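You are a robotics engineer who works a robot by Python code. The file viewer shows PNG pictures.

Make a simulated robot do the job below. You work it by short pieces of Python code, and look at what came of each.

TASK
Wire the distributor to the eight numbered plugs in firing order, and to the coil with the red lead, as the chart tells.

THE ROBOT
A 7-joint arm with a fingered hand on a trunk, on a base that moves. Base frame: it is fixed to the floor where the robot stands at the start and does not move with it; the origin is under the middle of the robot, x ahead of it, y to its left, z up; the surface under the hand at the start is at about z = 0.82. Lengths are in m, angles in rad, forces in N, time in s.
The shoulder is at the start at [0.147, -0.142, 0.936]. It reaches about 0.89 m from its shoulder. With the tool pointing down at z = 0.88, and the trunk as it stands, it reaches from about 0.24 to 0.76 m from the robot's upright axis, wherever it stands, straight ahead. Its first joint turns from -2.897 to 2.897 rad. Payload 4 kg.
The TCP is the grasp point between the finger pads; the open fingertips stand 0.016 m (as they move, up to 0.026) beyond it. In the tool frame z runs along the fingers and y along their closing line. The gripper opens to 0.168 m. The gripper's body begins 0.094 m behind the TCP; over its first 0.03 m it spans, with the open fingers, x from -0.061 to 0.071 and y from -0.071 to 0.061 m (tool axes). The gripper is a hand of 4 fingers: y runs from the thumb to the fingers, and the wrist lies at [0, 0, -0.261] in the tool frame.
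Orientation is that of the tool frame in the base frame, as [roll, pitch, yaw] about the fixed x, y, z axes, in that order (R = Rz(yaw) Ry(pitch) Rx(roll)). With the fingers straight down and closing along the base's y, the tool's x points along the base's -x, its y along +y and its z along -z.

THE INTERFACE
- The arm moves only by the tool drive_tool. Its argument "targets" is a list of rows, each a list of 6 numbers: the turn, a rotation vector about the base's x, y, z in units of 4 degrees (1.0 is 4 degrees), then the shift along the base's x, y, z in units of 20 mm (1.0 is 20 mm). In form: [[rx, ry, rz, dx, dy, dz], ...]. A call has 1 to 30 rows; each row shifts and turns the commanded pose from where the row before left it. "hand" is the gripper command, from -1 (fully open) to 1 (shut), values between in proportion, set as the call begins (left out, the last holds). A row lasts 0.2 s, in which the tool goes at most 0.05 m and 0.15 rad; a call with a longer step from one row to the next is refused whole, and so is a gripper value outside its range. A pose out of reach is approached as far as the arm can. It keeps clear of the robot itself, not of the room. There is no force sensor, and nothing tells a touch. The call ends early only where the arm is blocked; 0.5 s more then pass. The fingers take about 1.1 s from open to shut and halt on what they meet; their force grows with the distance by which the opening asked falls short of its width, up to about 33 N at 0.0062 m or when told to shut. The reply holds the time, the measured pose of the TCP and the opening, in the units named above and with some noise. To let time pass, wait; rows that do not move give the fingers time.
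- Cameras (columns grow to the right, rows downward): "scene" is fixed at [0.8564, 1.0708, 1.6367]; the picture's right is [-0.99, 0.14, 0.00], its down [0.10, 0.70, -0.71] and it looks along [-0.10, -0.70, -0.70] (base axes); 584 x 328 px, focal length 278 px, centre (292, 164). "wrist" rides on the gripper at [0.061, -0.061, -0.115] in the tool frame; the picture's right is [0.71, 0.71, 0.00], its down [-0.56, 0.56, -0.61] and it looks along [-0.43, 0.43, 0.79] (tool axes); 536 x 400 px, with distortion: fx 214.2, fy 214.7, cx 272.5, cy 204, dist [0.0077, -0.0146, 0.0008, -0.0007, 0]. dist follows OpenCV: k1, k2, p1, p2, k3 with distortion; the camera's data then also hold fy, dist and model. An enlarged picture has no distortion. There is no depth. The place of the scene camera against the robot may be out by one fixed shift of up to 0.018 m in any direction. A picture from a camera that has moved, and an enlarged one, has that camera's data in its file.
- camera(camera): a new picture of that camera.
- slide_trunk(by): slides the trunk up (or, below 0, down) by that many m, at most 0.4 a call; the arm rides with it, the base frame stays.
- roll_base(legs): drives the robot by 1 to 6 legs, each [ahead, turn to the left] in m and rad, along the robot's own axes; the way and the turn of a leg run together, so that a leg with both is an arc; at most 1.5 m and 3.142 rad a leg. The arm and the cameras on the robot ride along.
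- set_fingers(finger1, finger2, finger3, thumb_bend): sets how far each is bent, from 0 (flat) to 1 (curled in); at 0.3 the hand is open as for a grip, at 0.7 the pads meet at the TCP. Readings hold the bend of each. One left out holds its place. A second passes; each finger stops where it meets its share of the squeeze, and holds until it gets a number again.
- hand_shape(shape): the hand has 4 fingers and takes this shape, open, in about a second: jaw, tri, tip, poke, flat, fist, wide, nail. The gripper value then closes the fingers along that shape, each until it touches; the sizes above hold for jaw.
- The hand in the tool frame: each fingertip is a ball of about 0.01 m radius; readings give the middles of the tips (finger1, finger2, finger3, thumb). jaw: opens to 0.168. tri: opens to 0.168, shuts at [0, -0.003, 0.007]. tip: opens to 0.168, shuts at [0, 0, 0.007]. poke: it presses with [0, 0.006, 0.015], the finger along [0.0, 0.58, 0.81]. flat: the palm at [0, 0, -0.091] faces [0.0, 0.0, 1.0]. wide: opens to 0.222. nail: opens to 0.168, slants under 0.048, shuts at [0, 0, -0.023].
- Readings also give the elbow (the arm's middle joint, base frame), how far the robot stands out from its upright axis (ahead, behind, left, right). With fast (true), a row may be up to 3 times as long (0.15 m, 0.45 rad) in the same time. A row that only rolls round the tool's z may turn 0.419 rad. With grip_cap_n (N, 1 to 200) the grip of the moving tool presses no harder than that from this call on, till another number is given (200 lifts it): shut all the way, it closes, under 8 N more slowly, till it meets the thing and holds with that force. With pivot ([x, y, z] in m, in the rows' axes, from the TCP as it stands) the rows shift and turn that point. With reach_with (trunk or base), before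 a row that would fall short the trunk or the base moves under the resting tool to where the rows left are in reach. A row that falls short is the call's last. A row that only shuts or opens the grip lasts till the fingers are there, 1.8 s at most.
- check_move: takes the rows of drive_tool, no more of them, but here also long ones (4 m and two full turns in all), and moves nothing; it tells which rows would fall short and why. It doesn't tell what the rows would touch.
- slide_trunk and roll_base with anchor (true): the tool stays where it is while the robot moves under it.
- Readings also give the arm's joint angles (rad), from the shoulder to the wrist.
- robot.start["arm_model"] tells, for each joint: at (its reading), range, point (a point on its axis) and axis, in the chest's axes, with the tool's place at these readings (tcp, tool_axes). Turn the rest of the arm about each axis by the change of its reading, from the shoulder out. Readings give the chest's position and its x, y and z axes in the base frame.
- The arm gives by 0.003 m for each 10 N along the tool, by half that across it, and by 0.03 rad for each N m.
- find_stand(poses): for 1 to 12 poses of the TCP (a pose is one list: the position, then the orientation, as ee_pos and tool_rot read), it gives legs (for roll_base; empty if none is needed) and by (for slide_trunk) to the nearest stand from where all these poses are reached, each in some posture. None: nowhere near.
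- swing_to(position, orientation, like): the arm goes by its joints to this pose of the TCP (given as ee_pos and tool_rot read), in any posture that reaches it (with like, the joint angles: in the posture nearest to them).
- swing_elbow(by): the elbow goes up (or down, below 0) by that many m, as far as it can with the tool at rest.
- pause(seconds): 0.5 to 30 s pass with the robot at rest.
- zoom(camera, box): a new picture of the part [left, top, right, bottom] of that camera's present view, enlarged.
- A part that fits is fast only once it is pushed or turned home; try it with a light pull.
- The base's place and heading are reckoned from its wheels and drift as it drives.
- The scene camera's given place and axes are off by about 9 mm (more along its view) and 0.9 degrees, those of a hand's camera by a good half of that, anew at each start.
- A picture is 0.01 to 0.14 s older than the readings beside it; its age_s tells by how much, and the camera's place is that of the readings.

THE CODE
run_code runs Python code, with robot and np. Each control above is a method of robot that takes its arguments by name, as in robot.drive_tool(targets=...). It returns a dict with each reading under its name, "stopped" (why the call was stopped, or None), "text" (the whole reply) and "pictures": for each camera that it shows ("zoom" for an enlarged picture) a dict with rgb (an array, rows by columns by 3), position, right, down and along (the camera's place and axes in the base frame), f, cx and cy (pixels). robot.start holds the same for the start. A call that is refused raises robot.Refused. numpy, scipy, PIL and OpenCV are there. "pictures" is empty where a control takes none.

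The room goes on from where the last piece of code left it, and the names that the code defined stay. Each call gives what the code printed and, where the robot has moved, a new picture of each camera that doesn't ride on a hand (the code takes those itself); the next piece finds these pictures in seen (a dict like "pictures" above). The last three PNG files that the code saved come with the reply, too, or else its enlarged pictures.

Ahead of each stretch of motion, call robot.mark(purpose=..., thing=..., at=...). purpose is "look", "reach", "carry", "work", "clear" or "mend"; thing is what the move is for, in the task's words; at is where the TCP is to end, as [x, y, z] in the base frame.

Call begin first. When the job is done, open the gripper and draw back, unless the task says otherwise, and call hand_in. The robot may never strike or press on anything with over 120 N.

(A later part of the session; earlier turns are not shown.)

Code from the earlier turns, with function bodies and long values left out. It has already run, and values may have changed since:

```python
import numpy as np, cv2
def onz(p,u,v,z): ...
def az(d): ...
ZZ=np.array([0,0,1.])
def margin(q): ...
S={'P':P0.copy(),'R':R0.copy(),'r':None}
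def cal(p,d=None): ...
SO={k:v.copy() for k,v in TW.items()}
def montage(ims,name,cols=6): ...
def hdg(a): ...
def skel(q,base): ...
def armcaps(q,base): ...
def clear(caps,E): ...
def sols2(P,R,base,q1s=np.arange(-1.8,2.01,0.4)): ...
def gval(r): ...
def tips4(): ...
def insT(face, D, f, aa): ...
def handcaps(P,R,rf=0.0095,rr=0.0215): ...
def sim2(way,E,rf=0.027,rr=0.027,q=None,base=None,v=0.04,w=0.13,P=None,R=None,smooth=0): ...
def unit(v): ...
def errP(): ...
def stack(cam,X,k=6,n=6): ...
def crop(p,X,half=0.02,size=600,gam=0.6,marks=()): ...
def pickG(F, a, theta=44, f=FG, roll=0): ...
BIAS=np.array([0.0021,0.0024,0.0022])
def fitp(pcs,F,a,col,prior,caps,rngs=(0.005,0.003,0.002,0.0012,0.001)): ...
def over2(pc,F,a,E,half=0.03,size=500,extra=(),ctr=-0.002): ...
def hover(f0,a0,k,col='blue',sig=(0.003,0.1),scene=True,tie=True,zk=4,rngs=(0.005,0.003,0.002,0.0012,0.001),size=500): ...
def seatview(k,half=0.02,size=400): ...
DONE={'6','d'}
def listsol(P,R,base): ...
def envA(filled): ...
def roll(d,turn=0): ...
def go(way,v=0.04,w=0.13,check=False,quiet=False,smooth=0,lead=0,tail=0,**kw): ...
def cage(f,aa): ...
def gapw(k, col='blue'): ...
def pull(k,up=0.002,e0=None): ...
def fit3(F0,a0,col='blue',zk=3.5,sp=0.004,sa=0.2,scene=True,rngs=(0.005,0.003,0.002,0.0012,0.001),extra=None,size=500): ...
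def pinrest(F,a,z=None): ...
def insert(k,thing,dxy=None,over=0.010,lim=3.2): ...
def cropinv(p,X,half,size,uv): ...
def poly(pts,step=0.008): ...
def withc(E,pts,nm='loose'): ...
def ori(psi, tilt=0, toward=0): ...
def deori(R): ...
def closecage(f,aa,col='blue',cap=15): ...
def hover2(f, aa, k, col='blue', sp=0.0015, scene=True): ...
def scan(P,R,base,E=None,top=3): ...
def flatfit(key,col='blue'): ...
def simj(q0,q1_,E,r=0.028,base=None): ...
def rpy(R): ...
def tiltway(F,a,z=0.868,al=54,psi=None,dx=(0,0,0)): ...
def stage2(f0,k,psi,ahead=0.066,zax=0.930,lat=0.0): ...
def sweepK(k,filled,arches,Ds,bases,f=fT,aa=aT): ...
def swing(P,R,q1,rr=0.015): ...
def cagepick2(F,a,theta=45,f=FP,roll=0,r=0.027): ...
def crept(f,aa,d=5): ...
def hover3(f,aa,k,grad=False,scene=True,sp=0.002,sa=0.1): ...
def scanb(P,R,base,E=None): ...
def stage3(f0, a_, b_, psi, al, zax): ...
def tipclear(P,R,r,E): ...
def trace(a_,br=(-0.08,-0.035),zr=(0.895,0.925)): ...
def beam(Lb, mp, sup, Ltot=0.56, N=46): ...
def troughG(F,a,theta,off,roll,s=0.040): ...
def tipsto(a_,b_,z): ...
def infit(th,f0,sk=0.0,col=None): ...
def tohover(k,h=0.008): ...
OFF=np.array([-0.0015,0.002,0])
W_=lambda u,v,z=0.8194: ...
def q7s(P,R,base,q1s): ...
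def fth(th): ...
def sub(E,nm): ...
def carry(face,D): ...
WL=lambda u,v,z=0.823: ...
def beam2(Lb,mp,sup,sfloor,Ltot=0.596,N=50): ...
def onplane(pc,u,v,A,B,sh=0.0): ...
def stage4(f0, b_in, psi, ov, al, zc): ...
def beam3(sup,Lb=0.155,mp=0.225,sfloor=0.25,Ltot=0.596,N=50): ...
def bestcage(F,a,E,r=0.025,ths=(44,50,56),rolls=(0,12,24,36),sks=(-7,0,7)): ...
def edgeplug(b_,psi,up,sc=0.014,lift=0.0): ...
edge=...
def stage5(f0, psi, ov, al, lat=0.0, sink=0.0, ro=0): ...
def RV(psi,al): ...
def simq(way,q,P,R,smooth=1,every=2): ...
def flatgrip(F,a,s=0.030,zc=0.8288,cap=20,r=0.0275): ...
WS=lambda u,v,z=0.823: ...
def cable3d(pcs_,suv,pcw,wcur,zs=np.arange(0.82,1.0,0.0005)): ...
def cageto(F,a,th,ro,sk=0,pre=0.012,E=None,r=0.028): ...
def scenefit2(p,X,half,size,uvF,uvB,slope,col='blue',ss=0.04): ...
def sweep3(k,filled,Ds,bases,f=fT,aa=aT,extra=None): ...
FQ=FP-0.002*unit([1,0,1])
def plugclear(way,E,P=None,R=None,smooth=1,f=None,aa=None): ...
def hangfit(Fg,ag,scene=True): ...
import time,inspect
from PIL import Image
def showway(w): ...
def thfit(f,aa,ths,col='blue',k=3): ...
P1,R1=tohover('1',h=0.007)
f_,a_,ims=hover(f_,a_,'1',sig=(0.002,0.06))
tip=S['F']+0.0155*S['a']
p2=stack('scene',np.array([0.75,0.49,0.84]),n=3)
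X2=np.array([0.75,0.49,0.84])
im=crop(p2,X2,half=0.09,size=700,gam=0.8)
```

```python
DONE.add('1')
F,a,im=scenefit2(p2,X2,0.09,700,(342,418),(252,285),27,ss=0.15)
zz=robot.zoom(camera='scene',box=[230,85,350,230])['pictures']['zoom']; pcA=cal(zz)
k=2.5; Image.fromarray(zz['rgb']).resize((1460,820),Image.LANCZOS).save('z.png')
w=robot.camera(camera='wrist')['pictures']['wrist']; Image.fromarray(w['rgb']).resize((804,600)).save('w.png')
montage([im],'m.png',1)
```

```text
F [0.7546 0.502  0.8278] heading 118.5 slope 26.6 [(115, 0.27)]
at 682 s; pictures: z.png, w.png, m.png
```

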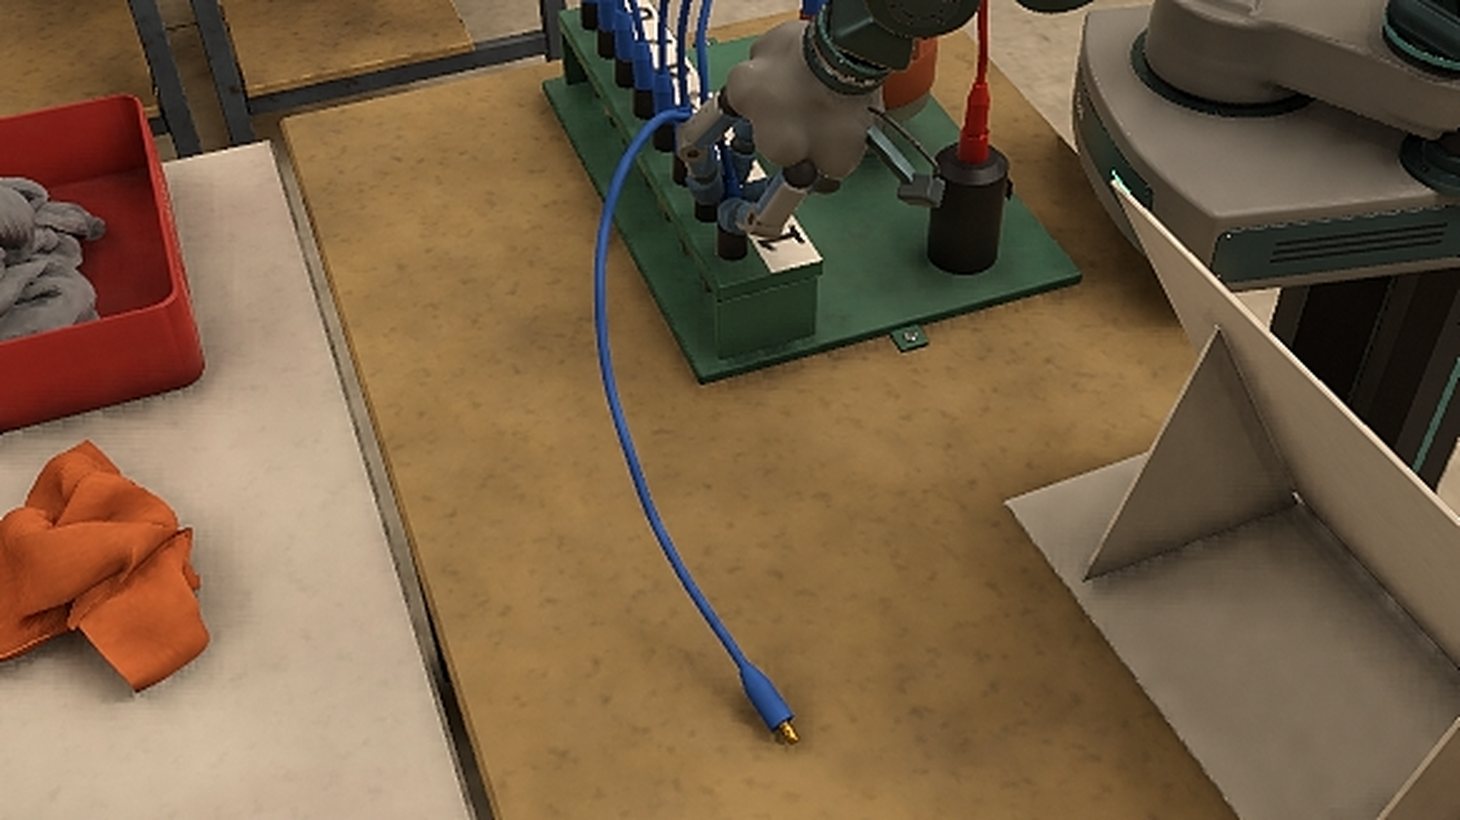

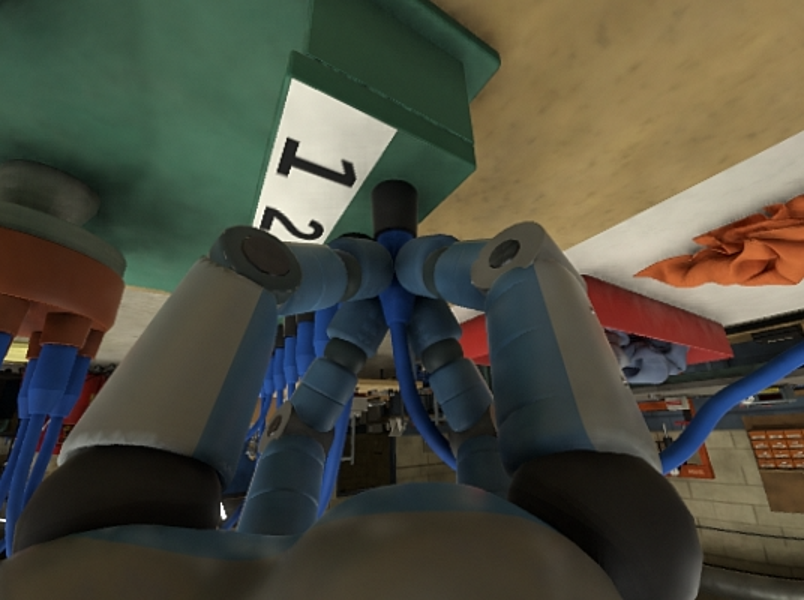

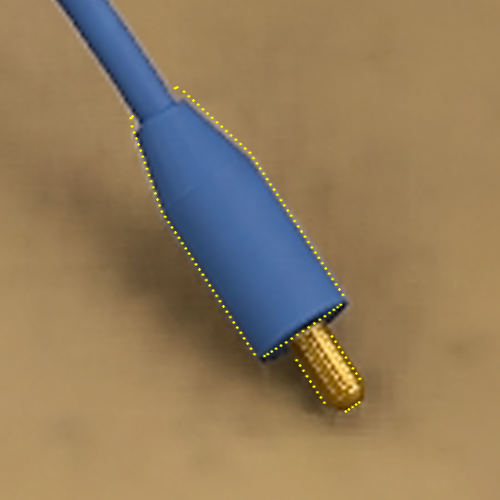

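```python
EA=envA(DONE); EAe=withc(EA,edge,'edge'); EO=(EAe[0]+OFF,EAe[1])
F2s,a2s=F.copy(),a.copy()
Pk,Rk=pickG(F+OFF,a,45,f=FQ); print(Pk,deori(Rk))
for qq in sols2(Pk,Rk,S['base'],np.arange(-2.6,0.6,0.3)): print(np.round(qq,2),round(margin(qq),2),skel(qq,S['base']),clear(armcaps(qq,S['base']),EA))
P0=S['P']; R0=S['R']; h=unit(R0[:,2]*[1,1,0])
wR=[(P0+[0,0,0.010]-0.006*h,R0,0.008),(P0+[0,0,0.02]-0.025*h,R0,0.014),(P0+[0,0,0.04]-0.05*h,ori(131,28,316),0.022)]
q=sim2(wR,sub(EO,[n for n in set(EO[1]) if n!='P1']),0.027,0.027,smooth=1)
wP=[(np.array([0.69,0.25,1.01]),ori(127,12,320),0.035),(np.array([0.735,0.39,0.97]),ori(122,8,118),0.04),(Pk+[0,0,0.058],Rk,0.03)]
q=sim2(wP,EO,0.028,0.028,q=q,P=wR[-1][0],R=wR[-1][1],smooth=1)
go(wR+wP,check=True,smooth=1)
```

```text
[0.7639 0.4794 0.8494] (np.float64(118.5), np.float64(18.4), np.float64(118.5))
[-1.1   0.65  1.08  0.99 -0.62  1.    1.28] 0.84 [0.125 0.143 0.258 0.293] (0.0753719658513783, 'upper', 'chart')
[-0.8   0.25  0.97  1.18 -0.53  0.9   1.28] 0.94 [0.153 0.175 0.262 0.293] (0.06126801800844511, 'link1', 'Pcoil')
[-0.5  -0.16  0.98  1.17 -0.5   0.87  1.36] 0.96 [0.177 0.192 0.266 0.293] (0.02380655023835762, 'link1', 'Pcoil')
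[-0.2  -0.55  1.08  0.97 -0.54  0.93  1.5 ] 0.93 [0.194 0.196 0.271 0.293] (0.017765849453043422, 'link1', 'Pcoil')
rows 3 unreached 0 margin 0.39 skel 0.148 arm (0.087, 'j5', 'chart') hand (0.0127, 'tip3', 'P2', array([0.717, 0.135, 0.97 ])) q [-2.33  1.91  0.57  1.38  0.72  0.85 -0.14]
rows 7 unreached 0 margin 0.49 skel 0.136 arm (0.086, 'upper', 'chart') hand (0.0303, 'tip3', 'P1', array([0.685, 0.18 , 1.006])) q [-1.09  0.66  1.02  0.89 -0.82  1.12  1.49]
16 every row is in reach
fingertips at the last pose, as now bent (base frame): [[0.769, 0.496, 0.906], [0.78, 0.477, 0.898], [0.76, 0.467, 0.9], [0.752, 0.485, 0.905]]
at 682 s; pictures: scene
```

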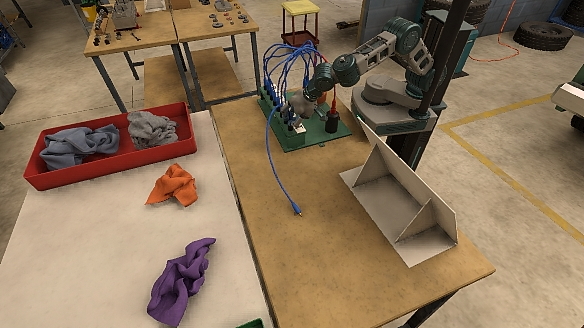

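```python
robot.mark(purpose='clear',thing='last blue lead, seated in plug 1',at=list(map(float,wR[-1][0])))
go(wR,lead=2,hand=gval(0.028),smooth=1)
time.sleep(0.3)
zz=robot.zoom(camera='scene',box=[230,85,350,230])['pictures']['zoom']; pcA=cal(zz)
Image.fromarray(zz['rgb']).resize((1460,820),Image.LANCZOS).save('z.png')
w=robot.camera(camera='wrist')['pictures']['wrist']; Image.fromarray(w['rgb']).resize((804,600)).save('w.png')
p2=stack('scene',X2,n=3); montage([crop(p2,X2,half=0.09,size=700,gam=0.8),gapw('1'),seatview('1')],'m.png',3)
```

```text
t 684.5 pos [0.6847 0.1663 1.0052] err mm [ 0.9 -0.1 -0.3] deg [ 0.12 -0.22  0.04] q [-2.26  1.86  0.53  1.45  0.69  0.82 -0.12] base [ 0.2338 -0.0017  0.0027  1.1019] bend [0.61, 0.62, 0.61, 0.62]
at 685 s; pictures: scene, z.png, w.png
```

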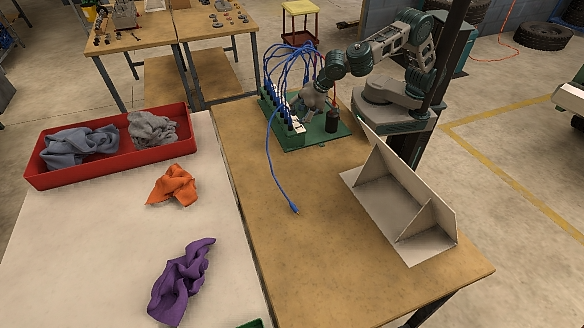

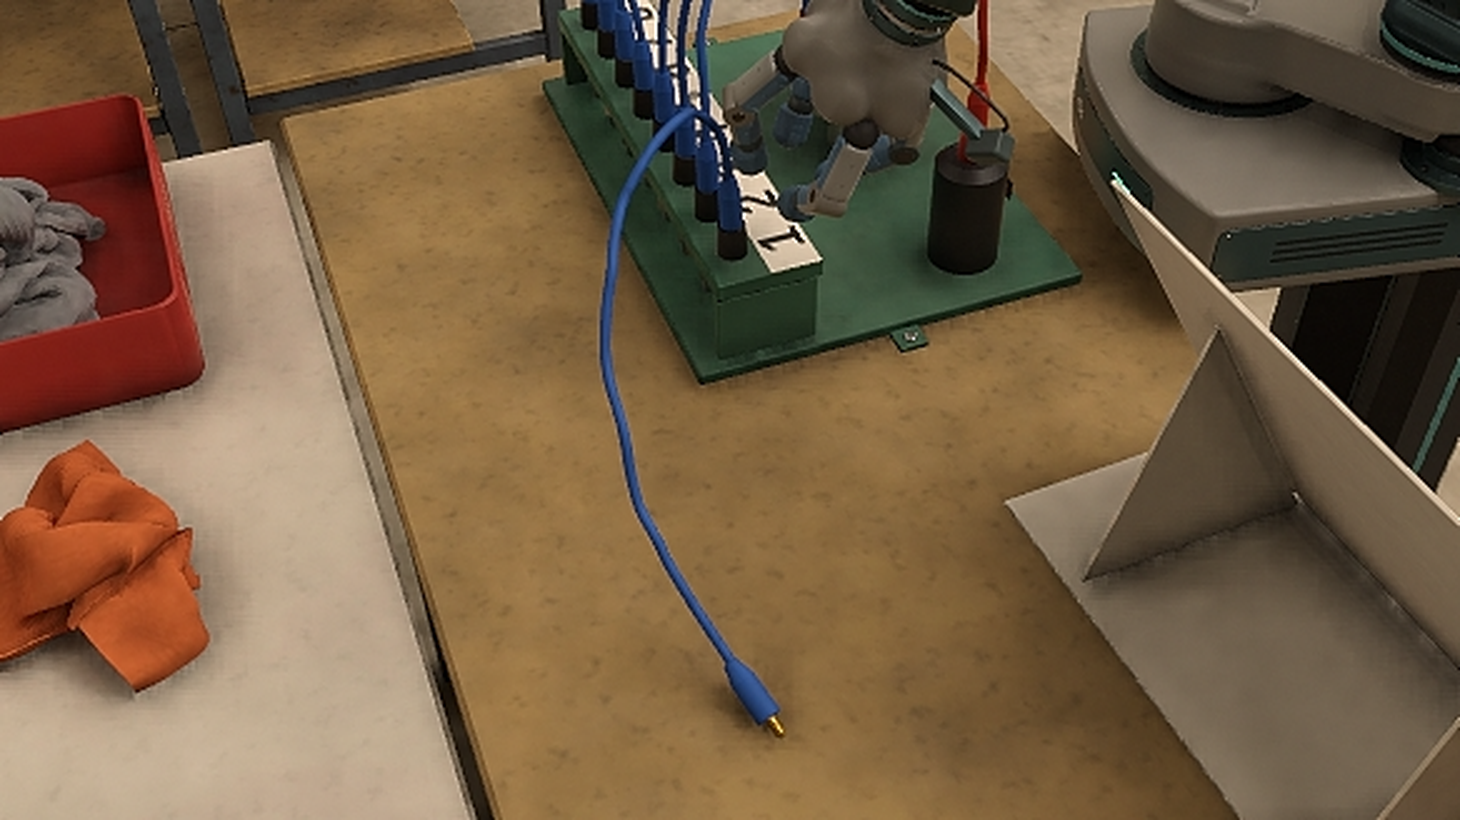

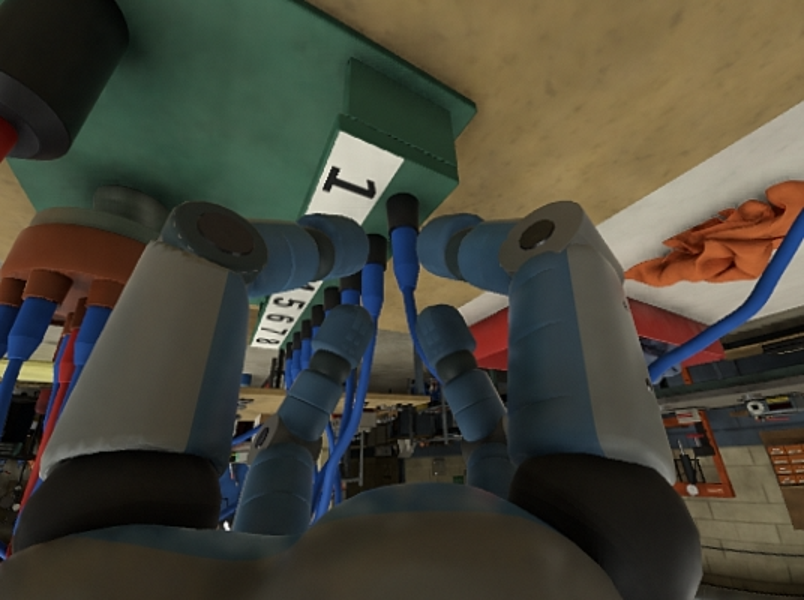

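```python
Fg=onz(pcA,768/2.5,716/2.5,0.828); print(Fg)
X2=Fg-0.015*a2s; p2=stack('scene',X2,n=4); pc=cal(p2)
s=np.radians(26); best=None
for dh in (-8,0,8):
    a0=az(118+dh)*np.cos(s)-ZZ*np.sin(s)
    F,a,info,_=fitp([pc],Fg,a0,'blue',lambda F,a:np.r_[(F-Fg)/0.005,(a-a0)/0.2,(a[2]+np.sin(s))/0.15*3,pinrest(F,a)],[],(0.004,0.002,0.0015,0.001,0.001))
    print(F,'%.1f %.1f'%(hdg(a),-np.degrees(np.arcsin(a[2]))),info)
montage([over2(pc,F,a,None,half=0.04,size=400,ctr=-0.015),gapw('1'),seatview('1')],'m.png',3)
```

```text
[0.762  0.4957 0.828 ]
[0.7618 0.4958 0.8272] 120.3 23.3 [(116, 0.21)]
[0.7617 0.4959 0.8273] 120.5 23.7 [(116, 0.21)]
[0.7617 0.4959 0.8273] 120.5 23.6 [(116, 0.21)]
at 685 s; pictures: m.png
```

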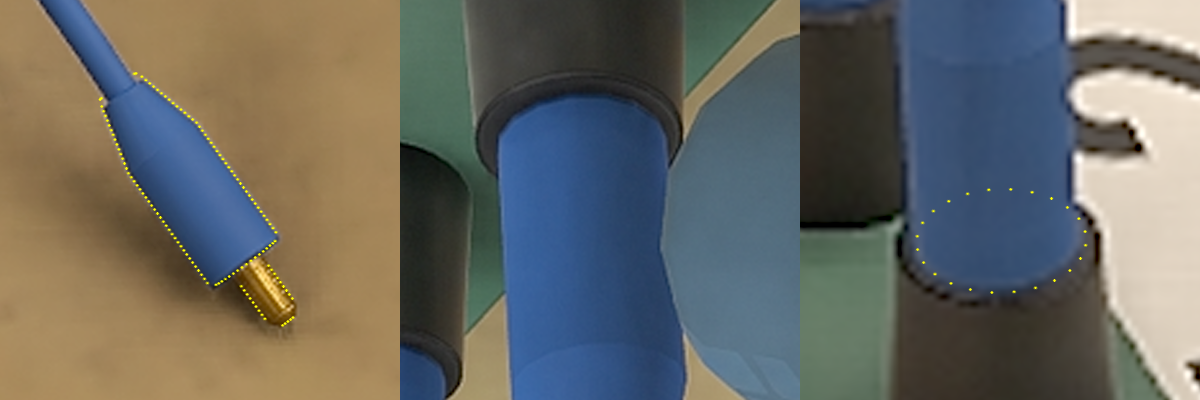

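```python
F2s,a2s=F.copy(),a.copy()
Pk,Rk=pickG(F+OFF,a,45,f=FQ); print(Pk,deori(Rk))
wP=[(np.array([0.688,0.25,1.012]),ori(127,12,320),0.035),(np.array([0.735,0.39,0.975]),ori(123,9,120),0.04),(Pk+[0,0,0.058],Rk,0.03)]
q=sim2(wP,EO,0.028,0.028,smooth=1)
robot.mark(purpose='reach',thing='last blue lead, its free end',at=list(map(float,Pk)))
go(wP,smooth=1)
time.sleep(0.2)
F,a,ims=fit3(F2s+OFF,a2s,scene=False,extra=lambda F,a:pinrest(F,a)/3,zk=3)
print(F-F2s,skel(S['q'],S['base']))
w=robot.camera(camera='wrist')['pictures']['wrist']; Image.fromarray(w['rgb']).resize((804,600)).save('w.png')
montage(ims,'m.png',1)
```

```text
[0.7723 0.4728 0.8475] (np.float64(120.5), np.float64(21.4), np.float64(120.5))
rows 7 unreached 0 margin 0.54 skel 0.146 arm (0.082, 'link1', 'coil') hand (0.0307, 'tip3', 'P1', array([0.685, 0.18 , 1.007])) q [-0.96  0.55  1.04  0.88 -0.91  1.09  1.51]
t 688.3 pos [0.7723 0.4738 0.9074] err mm [-0.   1.   1.9] deg [-0.15 -0.16 -0.18] q [-0.94  0.51  1.04  0.89 -0.9   1.09  1.52] base [ 0.2331 -0.0019  0.0026  1.1033] bend [0.61, 0.61, 0.62, 0.62]
F [0.7586 0.4953 0.826 ] heading 121.3 slope 26.7 cone z 0.8440 [(121, 0.03)]
[-0.0031 -0.0006 -0.0013] [0.148 0.173 0.295 0.299]
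at 688 s; pictures: scene, w.png, m.png
```

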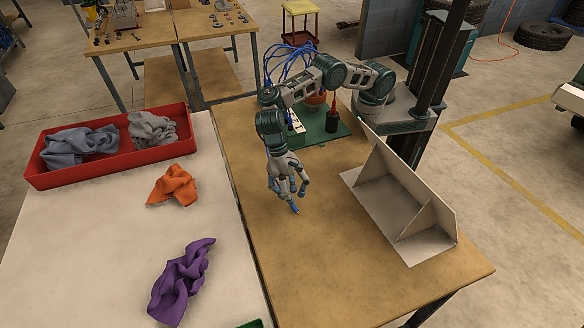

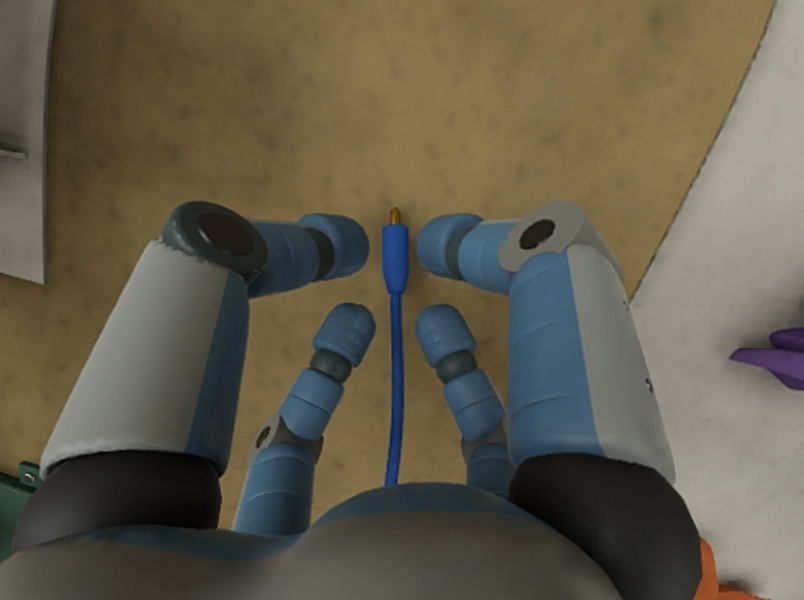

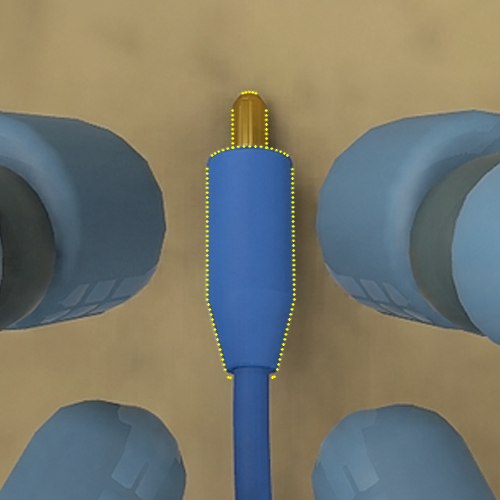

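```python
f,aa,ims=cagepick2(F,a,45,f=FQ,r=0.028); cage(f,aa); print(tips4())
montage(ims,'m.png',1)
```

```text
(np.float64(121.3), np.float64(18.3), np.float64(121.3)) min tip z 0.8352 (0.21429947303702895, 'prox3', 'board')
resid [ 1.2 -1.2 -1.5]

face [20.2  0.9 26.8] skew -0.3 theta 43.8 [(97, 0.03)] r [28.2 28.  26.8 27.1] z [6.  7.3 7.1 7.3] lat 
front s 15.1 off -13.4 lat 19.7; rear s 41.5 off 15.0 lat 19.4; 
r [28.2 28.  26.8 27.1] z [6.  7.3 7.1 7.3] lat [ 0.  -0.1 -0.1 -0.5] zW [0.8466 0.833  0.8335 0.845 ]
at 690 s; pictures: scene, m.png
```

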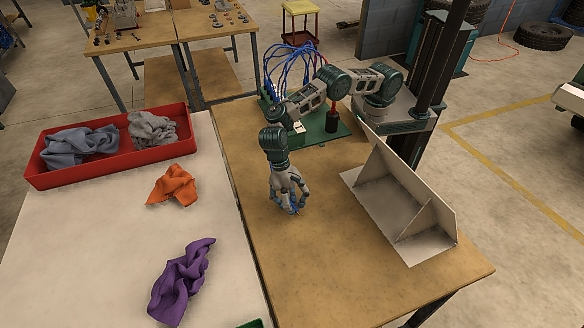

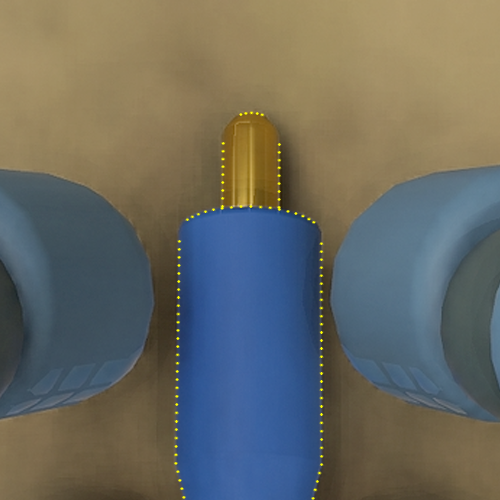

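```python
go([(S['P']+[0,0,0.0006],S['R'],0.002)],hand=1.0,grip_cap_n=15,tail=4,quiet=True)
print(tips4(),errP())
f,aa,ims=hover(f,aa,None,col='blue',sig=(0.002,0.08),scene=False); cage(f,aa)
out,ims2=thfit(f,aa,(41,45)); montage(ims+ims2,'m.png',3)
```

```text
r [16.7 16.4 16.4 16.1] z [5.7 7.3 7.9 6.3] lat [0.3 0.1 0.2 0.1] zW [0.8455 0.8367 0.8361 0.8449] [-0.001  -0.0003  0.001 ]

face [19.1  1.5 26.7] skew 0.6 theta 42.7 [(51, 0.07)] r [16.7 16.4 16.4 16.1] z [5.7 7.3 7.9 6.3] lat 
front s 20.3 off -8.5 lat 11.7; rear s 34.9 off 9.6 lat 11.6; 
41 [19.8  1.5 24.7] skew 0.7 [(66, 0.14)]
front s 19.5 off -6.0 lat 11.7; rear s 33.5 off 12.5 lat 11.6; 
45 [19.3  1.4 26.8] skew 0.5 [(63, 0.1)]
front s 20.2 off -9.2 lat 11.7; rear s 35.4 off 8.3 lat 11.6;
at 692 s; pictures: scene, m.png
```

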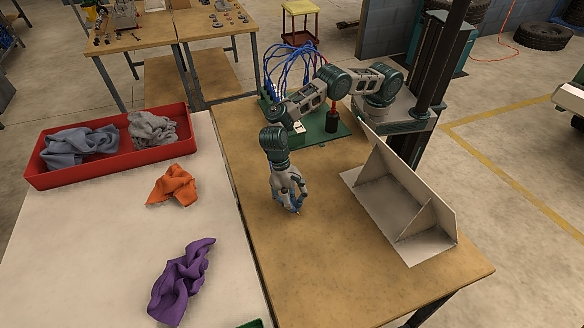

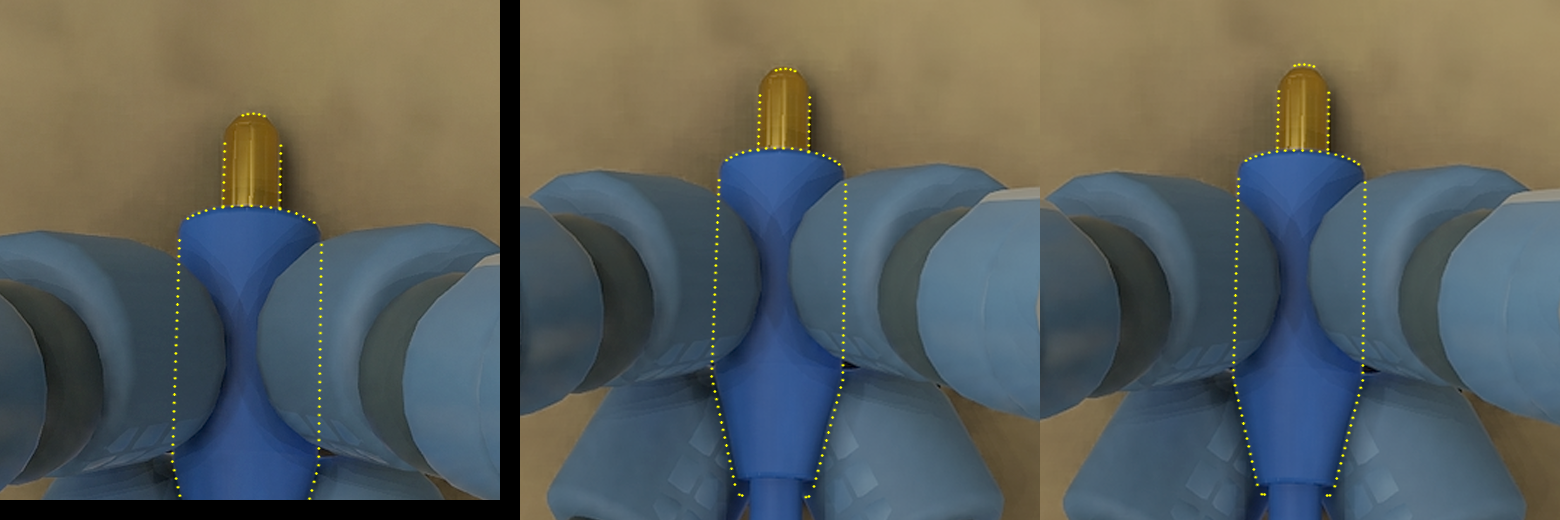

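```python
t=np.radians(44); fN=np.array([0.0187,0.0014,0.028]); aN=unit([np.sin(t),0.008,np.cos(t)])
f_,a_=crept(fN,aN,4); f_=f_+np.array([-0.001,0,0.002]); print(f_,a_)
sweep3('W',DONE,range(5,70,10),[0.083,0.03],f=f_,aa=a_)
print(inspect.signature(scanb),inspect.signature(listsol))
```

```text
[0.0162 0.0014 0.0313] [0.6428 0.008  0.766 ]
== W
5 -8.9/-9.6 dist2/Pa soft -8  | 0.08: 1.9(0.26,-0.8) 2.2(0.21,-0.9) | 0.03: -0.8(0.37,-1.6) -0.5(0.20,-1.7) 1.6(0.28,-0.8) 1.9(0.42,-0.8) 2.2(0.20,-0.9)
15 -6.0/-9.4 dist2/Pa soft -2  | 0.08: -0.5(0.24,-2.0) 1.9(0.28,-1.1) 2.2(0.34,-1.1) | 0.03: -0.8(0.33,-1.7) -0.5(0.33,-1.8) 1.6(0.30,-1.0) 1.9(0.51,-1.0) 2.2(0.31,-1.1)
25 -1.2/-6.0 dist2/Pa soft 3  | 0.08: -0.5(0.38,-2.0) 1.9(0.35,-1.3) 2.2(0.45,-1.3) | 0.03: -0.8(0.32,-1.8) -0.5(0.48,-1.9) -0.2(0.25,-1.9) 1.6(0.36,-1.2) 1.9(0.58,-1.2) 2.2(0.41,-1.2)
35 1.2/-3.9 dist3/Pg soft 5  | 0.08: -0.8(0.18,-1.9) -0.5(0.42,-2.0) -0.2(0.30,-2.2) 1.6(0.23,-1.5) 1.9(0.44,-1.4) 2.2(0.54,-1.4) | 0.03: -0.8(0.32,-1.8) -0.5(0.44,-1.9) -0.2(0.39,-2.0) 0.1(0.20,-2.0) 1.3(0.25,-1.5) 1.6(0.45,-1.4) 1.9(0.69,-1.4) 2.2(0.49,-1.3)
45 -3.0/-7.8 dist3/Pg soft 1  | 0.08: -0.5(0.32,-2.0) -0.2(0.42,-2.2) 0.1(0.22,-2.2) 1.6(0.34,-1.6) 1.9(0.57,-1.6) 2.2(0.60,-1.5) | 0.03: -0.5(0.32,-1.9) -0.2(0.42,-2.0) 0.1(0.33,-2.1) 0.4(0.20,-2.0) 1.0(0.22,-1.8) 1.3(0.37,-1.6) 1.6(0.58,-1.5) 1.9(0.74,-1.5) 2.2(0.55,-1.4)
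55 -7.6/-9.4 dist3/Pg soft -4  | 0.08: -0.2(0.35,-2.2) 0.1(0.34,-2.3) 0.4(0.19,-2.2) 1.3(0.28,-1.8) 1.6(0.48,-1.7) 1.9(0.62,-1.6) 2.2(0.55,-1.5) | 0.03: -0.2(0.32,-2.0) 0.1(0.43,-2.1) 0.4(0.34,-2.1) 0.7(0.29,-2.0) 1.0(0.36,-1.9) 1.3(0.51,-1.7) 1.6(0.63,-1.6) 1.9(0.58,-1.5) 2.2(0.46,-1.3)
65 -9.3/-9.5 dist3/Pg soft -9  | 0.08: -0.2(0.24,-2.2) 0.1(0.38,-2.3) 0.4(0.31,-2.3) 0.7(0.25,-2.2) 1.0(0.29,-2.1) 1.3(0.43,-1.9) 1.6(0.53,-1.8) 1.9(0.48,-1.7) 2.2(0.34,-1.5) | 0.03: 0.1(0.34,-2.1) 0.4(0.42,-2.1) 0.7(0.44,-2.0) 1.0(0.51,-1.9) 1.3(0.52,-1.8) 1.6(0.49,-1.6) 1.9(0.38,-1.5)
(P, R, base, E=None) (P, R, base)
at 692 s; pictures: none, as the robot has not moved
```

```python
m=np.array([n in('Pa','Pg','PC') for n in EA[1]]); zz_=EA[0][:,2]
Eb=(EA[0][m&(zz_<1.002)],[n for n,k in zip(EA[1],m&(zz_<1.002)) if k]); Ec=(EA[0][m&(zz_>=1.002)],[n for n,k in zip(EA[1],m&(zz_>=1.002)) if k])
for d in (0,4,10):
    ff,aa_=crept(fN,aN,d); ff=ff+np.array([-0.001,0,0.002])
    for D in (31,34,37):
        P,R=insT(SO['W'],D,ff,aa_)
        print(44-d,D,[(round(clear(handcaps(P,R,r,r),Eb)[0]*1000,1),)+clear(handcaps(P,R,r,r),Eb)[1:]+(round(clear(handcaps(P,R,r,r),Ec)[0]*1000,1),)+clear(handcaps(P,R,r,r),Ec)[1:] for r in (0.015,0.021)])
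Ph,Rh=insT(SO['W']+OFF+[0,0,0.0245],34,f_,a_); print(Ph,deori(Rh),S['P'],deori(S['R']))
P0=S['P']
wA=[(P0+[0.003,-0.006,0.025],S['R'],0.015),(np.array([0.785,0.37,0.98]),ori(125,8,90),0.04),(np.array([0.765,0.21,1.14]),ori(148,14,17),0.045)]
qA=sim2(wA,EO,0.016,0.016,smooth=1); go(wA,check=True,smooth=1)
b2=(0.083,-0.002,0.003,1.104); PA=wA[-1][0]+[0.083-S['base'][0],0,0]; print(PA,skel(qA,b2),clear(armcaps(qA,b2),EA),clear(handcaps(PA,wA[-1][1],0.016,0.016),EA))
wB=[(np.array([0.57,0.075,1.215]),ori(178,26,8),0.04),(np.array([0.52,-0.04,1.225]),ori(200,32,20),0.04),(np.array([0.495,-0.125,1.18]),ori(212,38,32),0.035)]
qB=sim2(wB,EO,0.016,0.016,q=qA,base=b2,P=PA,R=wA[-1][1],smooth=1); print(plugclear(wB,EO,P=PA,R=wA[-1][1]))
P4=Ph-0.022*az(34)+[0,0,0.05]
for q1 in (1.6,1.75,1.9):
    qb=sols2(P4,Rh,b2,[q1])[0]; print(np.round(qb,2),margin(qb)); o=simj(qB,qb,EO,r=0.016,base=b2); print(np.round(o[::4],3).tolist())
```

```text
44 31 [(2.3, 'tip3', 'Pg', 3.5, 'tip3', 'Pg'), (-1.8, 'tip3', 'Pg', -1.1, 'tip3', 'Pg')]
44 34 [(2.2, 'tip3', 'Pg', 2.9, 'tip3', 'Pg'), (-2.0, 'tip3', 'Pg', -1.8, 'tip3', 'Pg')]
44 37 [(2.0, 'tip3', 'Pg', 2.4, 'tip3', 'Pg'), (-2.1, 'tip3', 'Pg', -2.4, 'tip3', 'Pg')]
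40 31 [(1.8, 'tip3', 'Pg', 1.3, 'dist2', 'Pa'), (-2.5, 'tip3', 'Pg', -2.8, 'dist2', 'Pa')]
40 34 [(1.6, 'tip3', 'Pg', 1.6, 'dist3', 'Pg'), (-2.6, 'tip3', 'Pg', -2.8, 'dist3', 'Pg')]
40 37 [(1.3, 'tip3', 'Pg', 0.4, 'dist3', 'Pg'), (-2.6, 'tip3', 'Pg', -3.8, 'dist3', 'Pg')]
34 31 [(0.7, 'tip3', 'Pg', -2.8, 'dist2', 'Pa'), (-3.6, 'tip3', 'Pg', -6.6, 'dist2', 'Pa')]
34 34 [(0.5, 'tip3', 'Pg', -2.1, 'dist3', 'Pg'), (-3.5, 'tip3', 'Pg', -6.0, 'dist3', 'Pg')]
34 37 [(0.4, 'tip3', 'Pg', -3.4, 'dist3', 'Pg'), (-3.2, 'tip3', 'Pg', -7.3, 'dist3', 'Pg')]
[ 0.5308 -0.1321  1.0161] (np.float64(214.7), np.float64(40.0), np.float64(34.0)) [0.772  0.4724 0.8463] (np.float64(121.3), np.float64(18.3), np.float64(121.3))
rows 7 unreached 0 margin 0.56 skel 0.126 arm (0.077, 'upper', 'chart') hand (0.1127, 'prox3', 'archg', array([0.765, 0.21 , 1.14 ])) q [-1.57  1.63  0.46  0.98 -0.69  1.44  0.42]
12 every row is in reach
fingertips at the last pose, as now bent (base frame): [[0.764, 0.227, 1.135], [0.783, 0.214, 1.138], [0.771, 0.195, 1.133], [0.752, 0.207, 1.131]]
[0.6148 0.21   1.14  ] [0.36  0.338 0.333 0.203] (0.24480726021161814, 'j5', 'archb') (0.12163968935976148, 'prox1', 'chart')
rows 10 unreached 9 margin 0.00 skel 0.212 arm (0.188, 'j6', 'archg') hand (0.0591, 'tip3', 'archa', array([ 0.5  , -0.108,  1.189])) q [-1.25  2.36  0.37  1.38 -1.47  0.91 -1.24]
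(0.04599395282109163, 'plug', 'archa', [0.5, -0.108, 1.189])
[ 1.6  -1.1  -0.17  2.27 -0.73  0.54 -1.34] 0.29911315525116766
arm (0.118, 'j6', 'archa') hand (-0.012, 'lobe', 'archa')
[[0.552, -0.035, 1.126], [0.641, -0.034, 1.128], [0.696, -0.06, 1.125], [0.708, -0.099, 1.117], [0.675, -0.135, 1.105], [0.605, -0.154, 1.087], [0.513, -0.144, 1.066]]
[ 1.75 -1.29 -0.08  2.17 -0.7   0.53 -1.32] 0.39236692307558085
arm (0.117, 'j6', 'archa') hand (-0.014, 'lobe', 'archa')
[[0.552, -0.035, 1.126], [0.648, -0.038, 1.127], [0.706, -0.071, 1.123], [0.717, -0.114, 1.115], [0.68, -0.151, 1.102], [0.606, -0.165, 1.086], [0.513, -0.144, 1.066]]
[ 1.9  -1.46  0.01  2.07 -0.69  0.53 -1.3 ] 0.493556533111847
arm (0.117, 'j6', 'archa') hand (-0.015, 'lobe', 'archa')
[[0.552, -0.035, 1.126], [0.653, -0.044, 1.125], [0.714, -0.083, 1.121], [0.723, -0.132, 1.112], [0.683, -0.17, 1.1], [0.606, -0.177, 1.084], [0.513, -0.144, 1.066]]
at 692 s; pictures: scene
```

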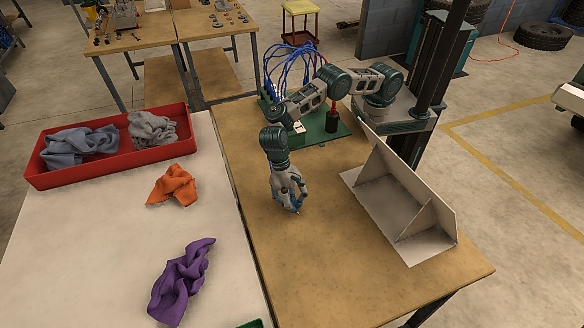

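```python
PAa,RA=wA[-1][:2]
wL1=[(P0+[0.003,-0.006,0.025],S['R'],0.015),(np.array([0.782,0.43,0.93]),ori(123,13,110),0.035)]
qL=sim2(wL1,EO,0.016,0.016,smooth=1)
for q1 in (-0.6,-0.3,0.0,0.3,0.6):
    sol=sols2(PAa,RA,S['base'],[q1])
    if not sol: print(q1,'none'); continue
    qa=sol[0]; print('== q1',np.round(qa,2),round(margin(qa),2)); o=simj(qL,qa,EO,r=0.016); print(np.round(o[::6],3).tolist(),min(skel(qL+(qa-qL)*t,S['base']).min() for t in np.linspace(0,1,12)))
    qB=sim2(wB,EO,0.016,0.016,q=qa,base=b2,P=PA,R=RA,smooth=1)
```

```text
rows 2 unreached 0 margin 0.71 skel 0.125 arm (0.076, 'upper', 'chart') hand (0.1997, 'prox3', 'edge', array([0.782, 0.43 , 0.93 ])) q [-1.23  0.87  0.94  0.93 -0.66  1.2   1.2 ]
== q1 [-0.6   0.24 -0.12  1.73  0.06  1.29  0.08] 0.72
arm (0.032, 'link1', 'Pcoil') hand (0.113, 'prox3', 'archg')
[[0.782, 0.43, 0.93], [0.805, 0.389, 1.0], [0.808, 0.337, 1.061], [0.794, 0.276, 1.109], [0.765, 0.21, 1.14]] 0.151
rows 10 unreached 0 margin 0.43 skel 0.212 arm (0.151, 'link1', 'coil') hand (0.0591, 'tip3', 'archa', array([ 0.5  , -0.108,  1.189])) q [ 1.47 -0.93 -0.36  1.98 -1.04  0.88 -0.86]
== q1 [-0.3  -0.28 -0.12  1.72  0.25  1.29  0.11] 0.72
arm (0.013, 'link1', 'Pcoil') hand (0.113, 'prox3', 'archg')
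[[0.782, 0.43, 0.93], [0.808, 0.401, 0.999], [0.812, 0.353, 1.06], [0.796, 0.288, 1.108], [0.765, 0.21, 1.14]] 0.151
rows 10 unreached 0 margin 0.53 skel 0.212 arm (0.151, 'link1', 'coil') hand (0.0591, 'tip3', 'archa', array([ 0.5  , -0.108,  1.189])) q [ 1.67 -1.22 -0.25  1.89 -0.93  0.87 -0.87]
== q1 [ 0.   -0.76 -0.02  1.63  0.41  1.3   0.12] 0.71
arm (0.013, 'link1', 'Pcoil') hand (0.113, 'prox3', 'archg')
[[0.782, 0.43, 0.93], [0.814, 0.41, 0.994], [0.822, 0.365, 1.054], [0.804, 0.296, 1.104], [0.765, 0.21, 1.14]] 0.151
rows 10 unreached 0 margin 0.41 skel 0.212 arm (0.152, 'link1', 'coil') hand (0.0591, 'tip3', 'archa', array([ 0.5  , -0.108,  1.189])) q [ 1.66 -1.21 -0.26  1.9  -0.94  0.87 -0.87]
== q1 [ 0.3  -1.18  0.14  1.43  0.58  1.33  0.07] 0.68
arm (0.013, 'link1', 'Pcoil') hand (0.113, 'prox3', 'archg')
[[0.782, 0.43, 0.93], [0.828, 0.413, 0.987], [0.841, 0.367, 1.045], [0.82, 0.296, 1.097], [0.765, 0.21, 1.14]] 0.151
rows 10 unreached 0 margin 0.19 skel 0.212 arm (0.162, 'link1', 'cap') hand (0.0591, 'tip3', 'archa', array([ 0.5  , -0.108,  1.189])) q [ 1.66 -1.21 -0.26  1.9  -0.94  0.87 -0.87]
0.6 none
at 692 s; pictures: none, as the robot has not moved
```

```python
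robot.mark(purpose='carry',thing='last blue lead, to the white distributor tower',at=list(map(float,Ph)))
go(wL1,smooth=1); print(tips4())
swing(PAa,RA,-0.55,rr=0.016); print(tips4())
roll(0.083-S['base'][0]); print(tips4())
time.sleep(0.3)
z=robot.zoom(camera='scene',box=[220,20,400,170])['pictures']['zoom']; Image.fromarray(z['rgb']).resize((1460,820),Image.LANCZOS).save('z.png')
w=robot.camera(camera='wrist')['pictures']['wrist']; Image.fromarray(w['rgb']).resize((804,600)).save('w.png')
```

```text
t 693.7 pos [0.7824 0.4312 0.929 ] err mm [ 0.4  1.2 -1. ] deg [ 0.03  0.1  -0.02] q [-1.23  0.87  0.95  0.92 -0.68  1.2   1.21] base [ 0.2337 -0.0016  0.0026  1.1039] bend [0.67, 0.67, 0.67, 0.66]
r [16.7 16.4 14.8 16.1] z [5.7 7.3 6.1 6.3] lat [0.3 0.1 0.6 0.1] zW [0.9266 0.9199 0.9202 0.9248]
arm (0.029, 'link1', 'Pcoil') hand (0.112, 'prox3', 'archg')
t 696.3 pos [0.7661 0.2103 1.1403] err mm [1.1 0.3 0.3] deg [0.23 0.06 0.19] q [-0.55  0.16 -0.13  1.74  0.06  1.29  0.1 ] base [ 0.2329 -0.0025  0.0027  1.1034] bend [0.67, 0.67, 0.68, 0.66]
r [16.7 16.4 14.8 16.1] z [5.7 7.3 6.1 6.3] lat [0.3 0.1 0.6 0.1] zW [1.1352 1.1372 1.1342 1.1303]
t 698.4 pos [0.6169 0.2103 1.1402] err mm [ 1.6 -1.8  0.2] deg [0.23 0.06 0.17] q [-0.55  0.16 -0.13  1.73  0.06  1.29  0.1 ] base [ 0.0837 -0.0016  0.0049  1.1035] bend [0.67, 0.67, 0.67, 0.66]
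r [16.7 16.4 15.4 16.1] z [5.7 7.3 7.  6.3] lat [0.3 0.1 0.5 0.1] zW [1.1351 1.1371 1.1332 1.1302]
at 698 s; pictures: scene, z.png, w.png
```

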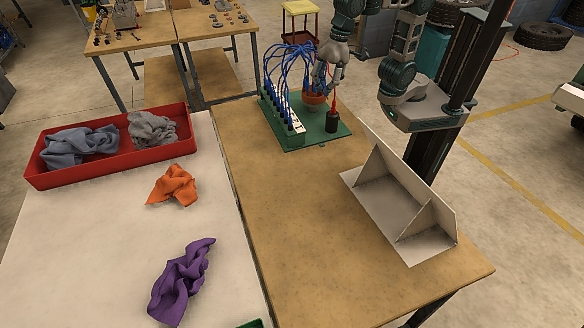

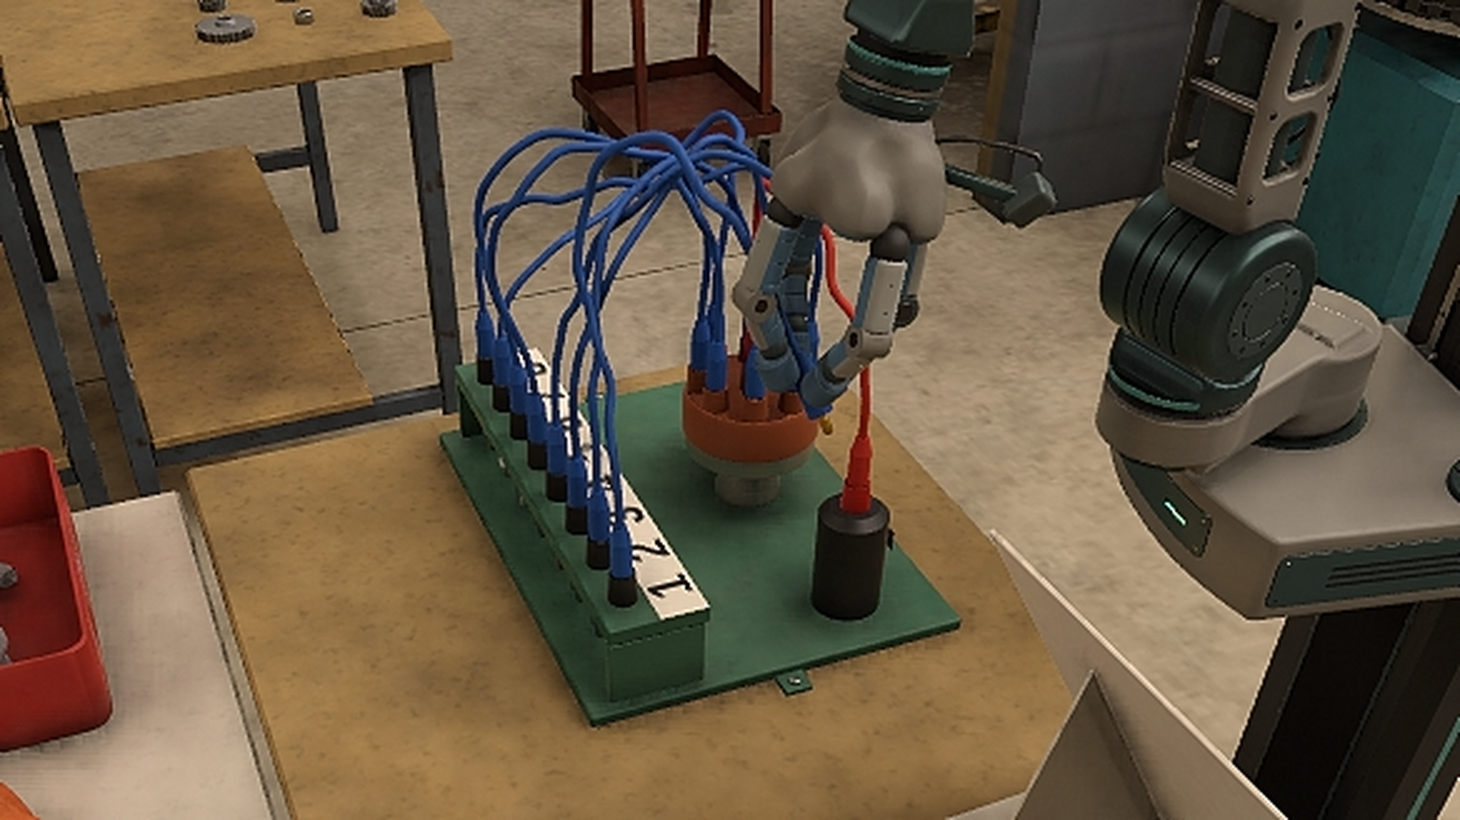

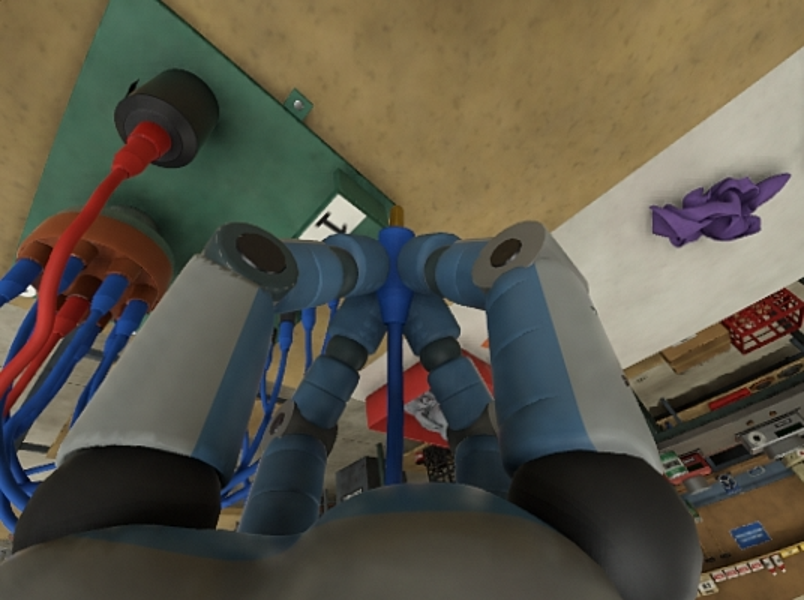

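```python
OFF[:]=[-0.002,0.0005,0]; EO=(EAe[0]+OFF,EAe[1])
Ph,Rh=insT(SO['W']+OFF+[0,0,0.0245],33,f_,a_); P4=Ph-0.022*az(33)+[0,0,0.05]
wB=[(np.array([0.57,0.075,1.21]),ori(178,26,8),0.04),(np.array([0.525,-0.035,1.218]),ori(200,32,20),0.04),(np.array([0.503,-0.125,1.17]),ori(211,38,31),0.035),(P4,Rh,0.028)]
qB=sim2(wB,EO,0.016,0.016,smooth=1); print(plugclear(wB,EO))
simq(wB,S['q'],S['P'],S['R'],every=3)
go(wB,check=True,smooth=1)
print(sols2(Ph,Rh,S['base'],[1.6,1.75,1.9,2.1]))
```

```text
rows 11 unreached 0 margin 0.19 skel 0.211 arm (0.151, 'link1', 'coil') hand (0.0224, 'tip2', 'archa', array([ 0.511, -0.14 ,  1.087])) q [ 1.42 -0.85 -0.29  2.37 -0.77  0.57 -1.36]
(0.029148876580765475, 'plug', 'archa', [0.508, -0.117, 1.156])
[0.611 0.2   1.146] True [-0.55  0.17 -0.16  1.75  0.1   1.3   0.02]
[0.597 0.158 1.168] True [-0.53  0.23 -0.31  1.83  0.16  1.3  -0.29]
[0.582 0.111 1.191] True [-0.43  0.24 -0.47  1.89  0.08  1.33 -0.5 ]
[0.564 0.062 1.209] True [-0.12  0.02 -0.63  1.95 -0.12  1.35 -0.56]
[0.542 0.007 1.214] True [ 0.39 -0.51 -0.69  1.98 -0.3   1.32 -0.55]
[ 0.521 -0.055  1.203] True [ 1.01 -0.93 -0.57  1.98 -0.6   1.13 -0.62]
[ 0.508 -0.117  1.156] True [ 1.39 -0.9  -0.41  2.11 -0.9   0.83 -0.95]
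[ 0.511 -0.14   1.087] True [ 1.42 -0.86 -0.32  2.32 -0.8   0.63 -1.28]
16 every row is in reach
fingertips at the last pose, as now bent (base frame): [[0.503, -0.138, 1.053], [0.519, -0.128, 1.068], [0.531, -0.147, 1.067], [0.516, -0.157, 1.054]]
[array([ 1.6   , -1.2144, -0.0479,  2.3298, -0.5924,  0.3456, -1.4004]), array([ 1.75  , -1.3921,  0.0382,  2.2293, -0.5796,  0.3477, -1.3761]), array([ 1.9   , -1.5507,  0.1235,  2.1232, -0.5788,  0.3621, -1.3591]), array([ 2.1   , -1.7402,  0.2347,  1.9753, -0.5931,  0.3962, -1.3429])]
at 698 s; pictures: scene
```

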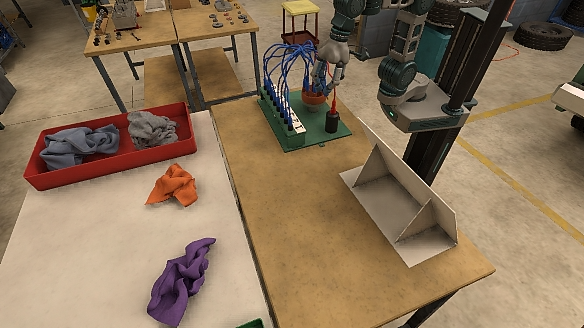

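```python
go(wB[:3],smooth=1); print(tips4())
time.sleep(0.2)
z=robot.zoom(camera='scene',box=[235,10,385,140])['pictures']['zoom']; Image.fromarray(z['rgb']).resize((1460,820),Image.LANCZOS).save('z.png')
w=robot.camera(camera='wrist')['pictures']['wrist']; Image.fromarray(w['rgb']).resize((804,600)).save('w.png')
qb=sols2(P4,Rh,S['base'],[1.8])[0]; o=simj(S['q'],qb,EO,r=0.016); print(np.round(o[::4],3).tolist())
```

```text
t 701.3 pos [ 0.5036 -0.1275  1.1696] err mm [ 0.6 -2.5 -0.4] deg [-0.2   0.22  0.37] q [ 1.41 -0.86 -0.38  2.03 -1.    0.87 -0.9 ] base [ 0.0839 -0.0018  0.005   1.1035] bend [0.67, 0.67, 0.68, 0.67]
r [16.1 16.4 15.3 14.6] z [5.8 7.3 5.9 6.3] lat [ 0.   0.1  0.5 -0.1] zW [1.158  1.1709 1.1718 1.1584]
arm (0.217, 'j6', 'archa') hand (0.02, 'tip2', 'archa')
[[0.503, -0.126, 1.17], [0.507, -0.129, 1.157], [0.511, -0.132, 1.142], [0.514, -0.135, 1.126], [0.515, -0.138, 1.108], [0.515, -0.141, 1.088], [0.513, -0.144, 1.066]]
at 702 s; pictures: scene, z.png, w.png
```

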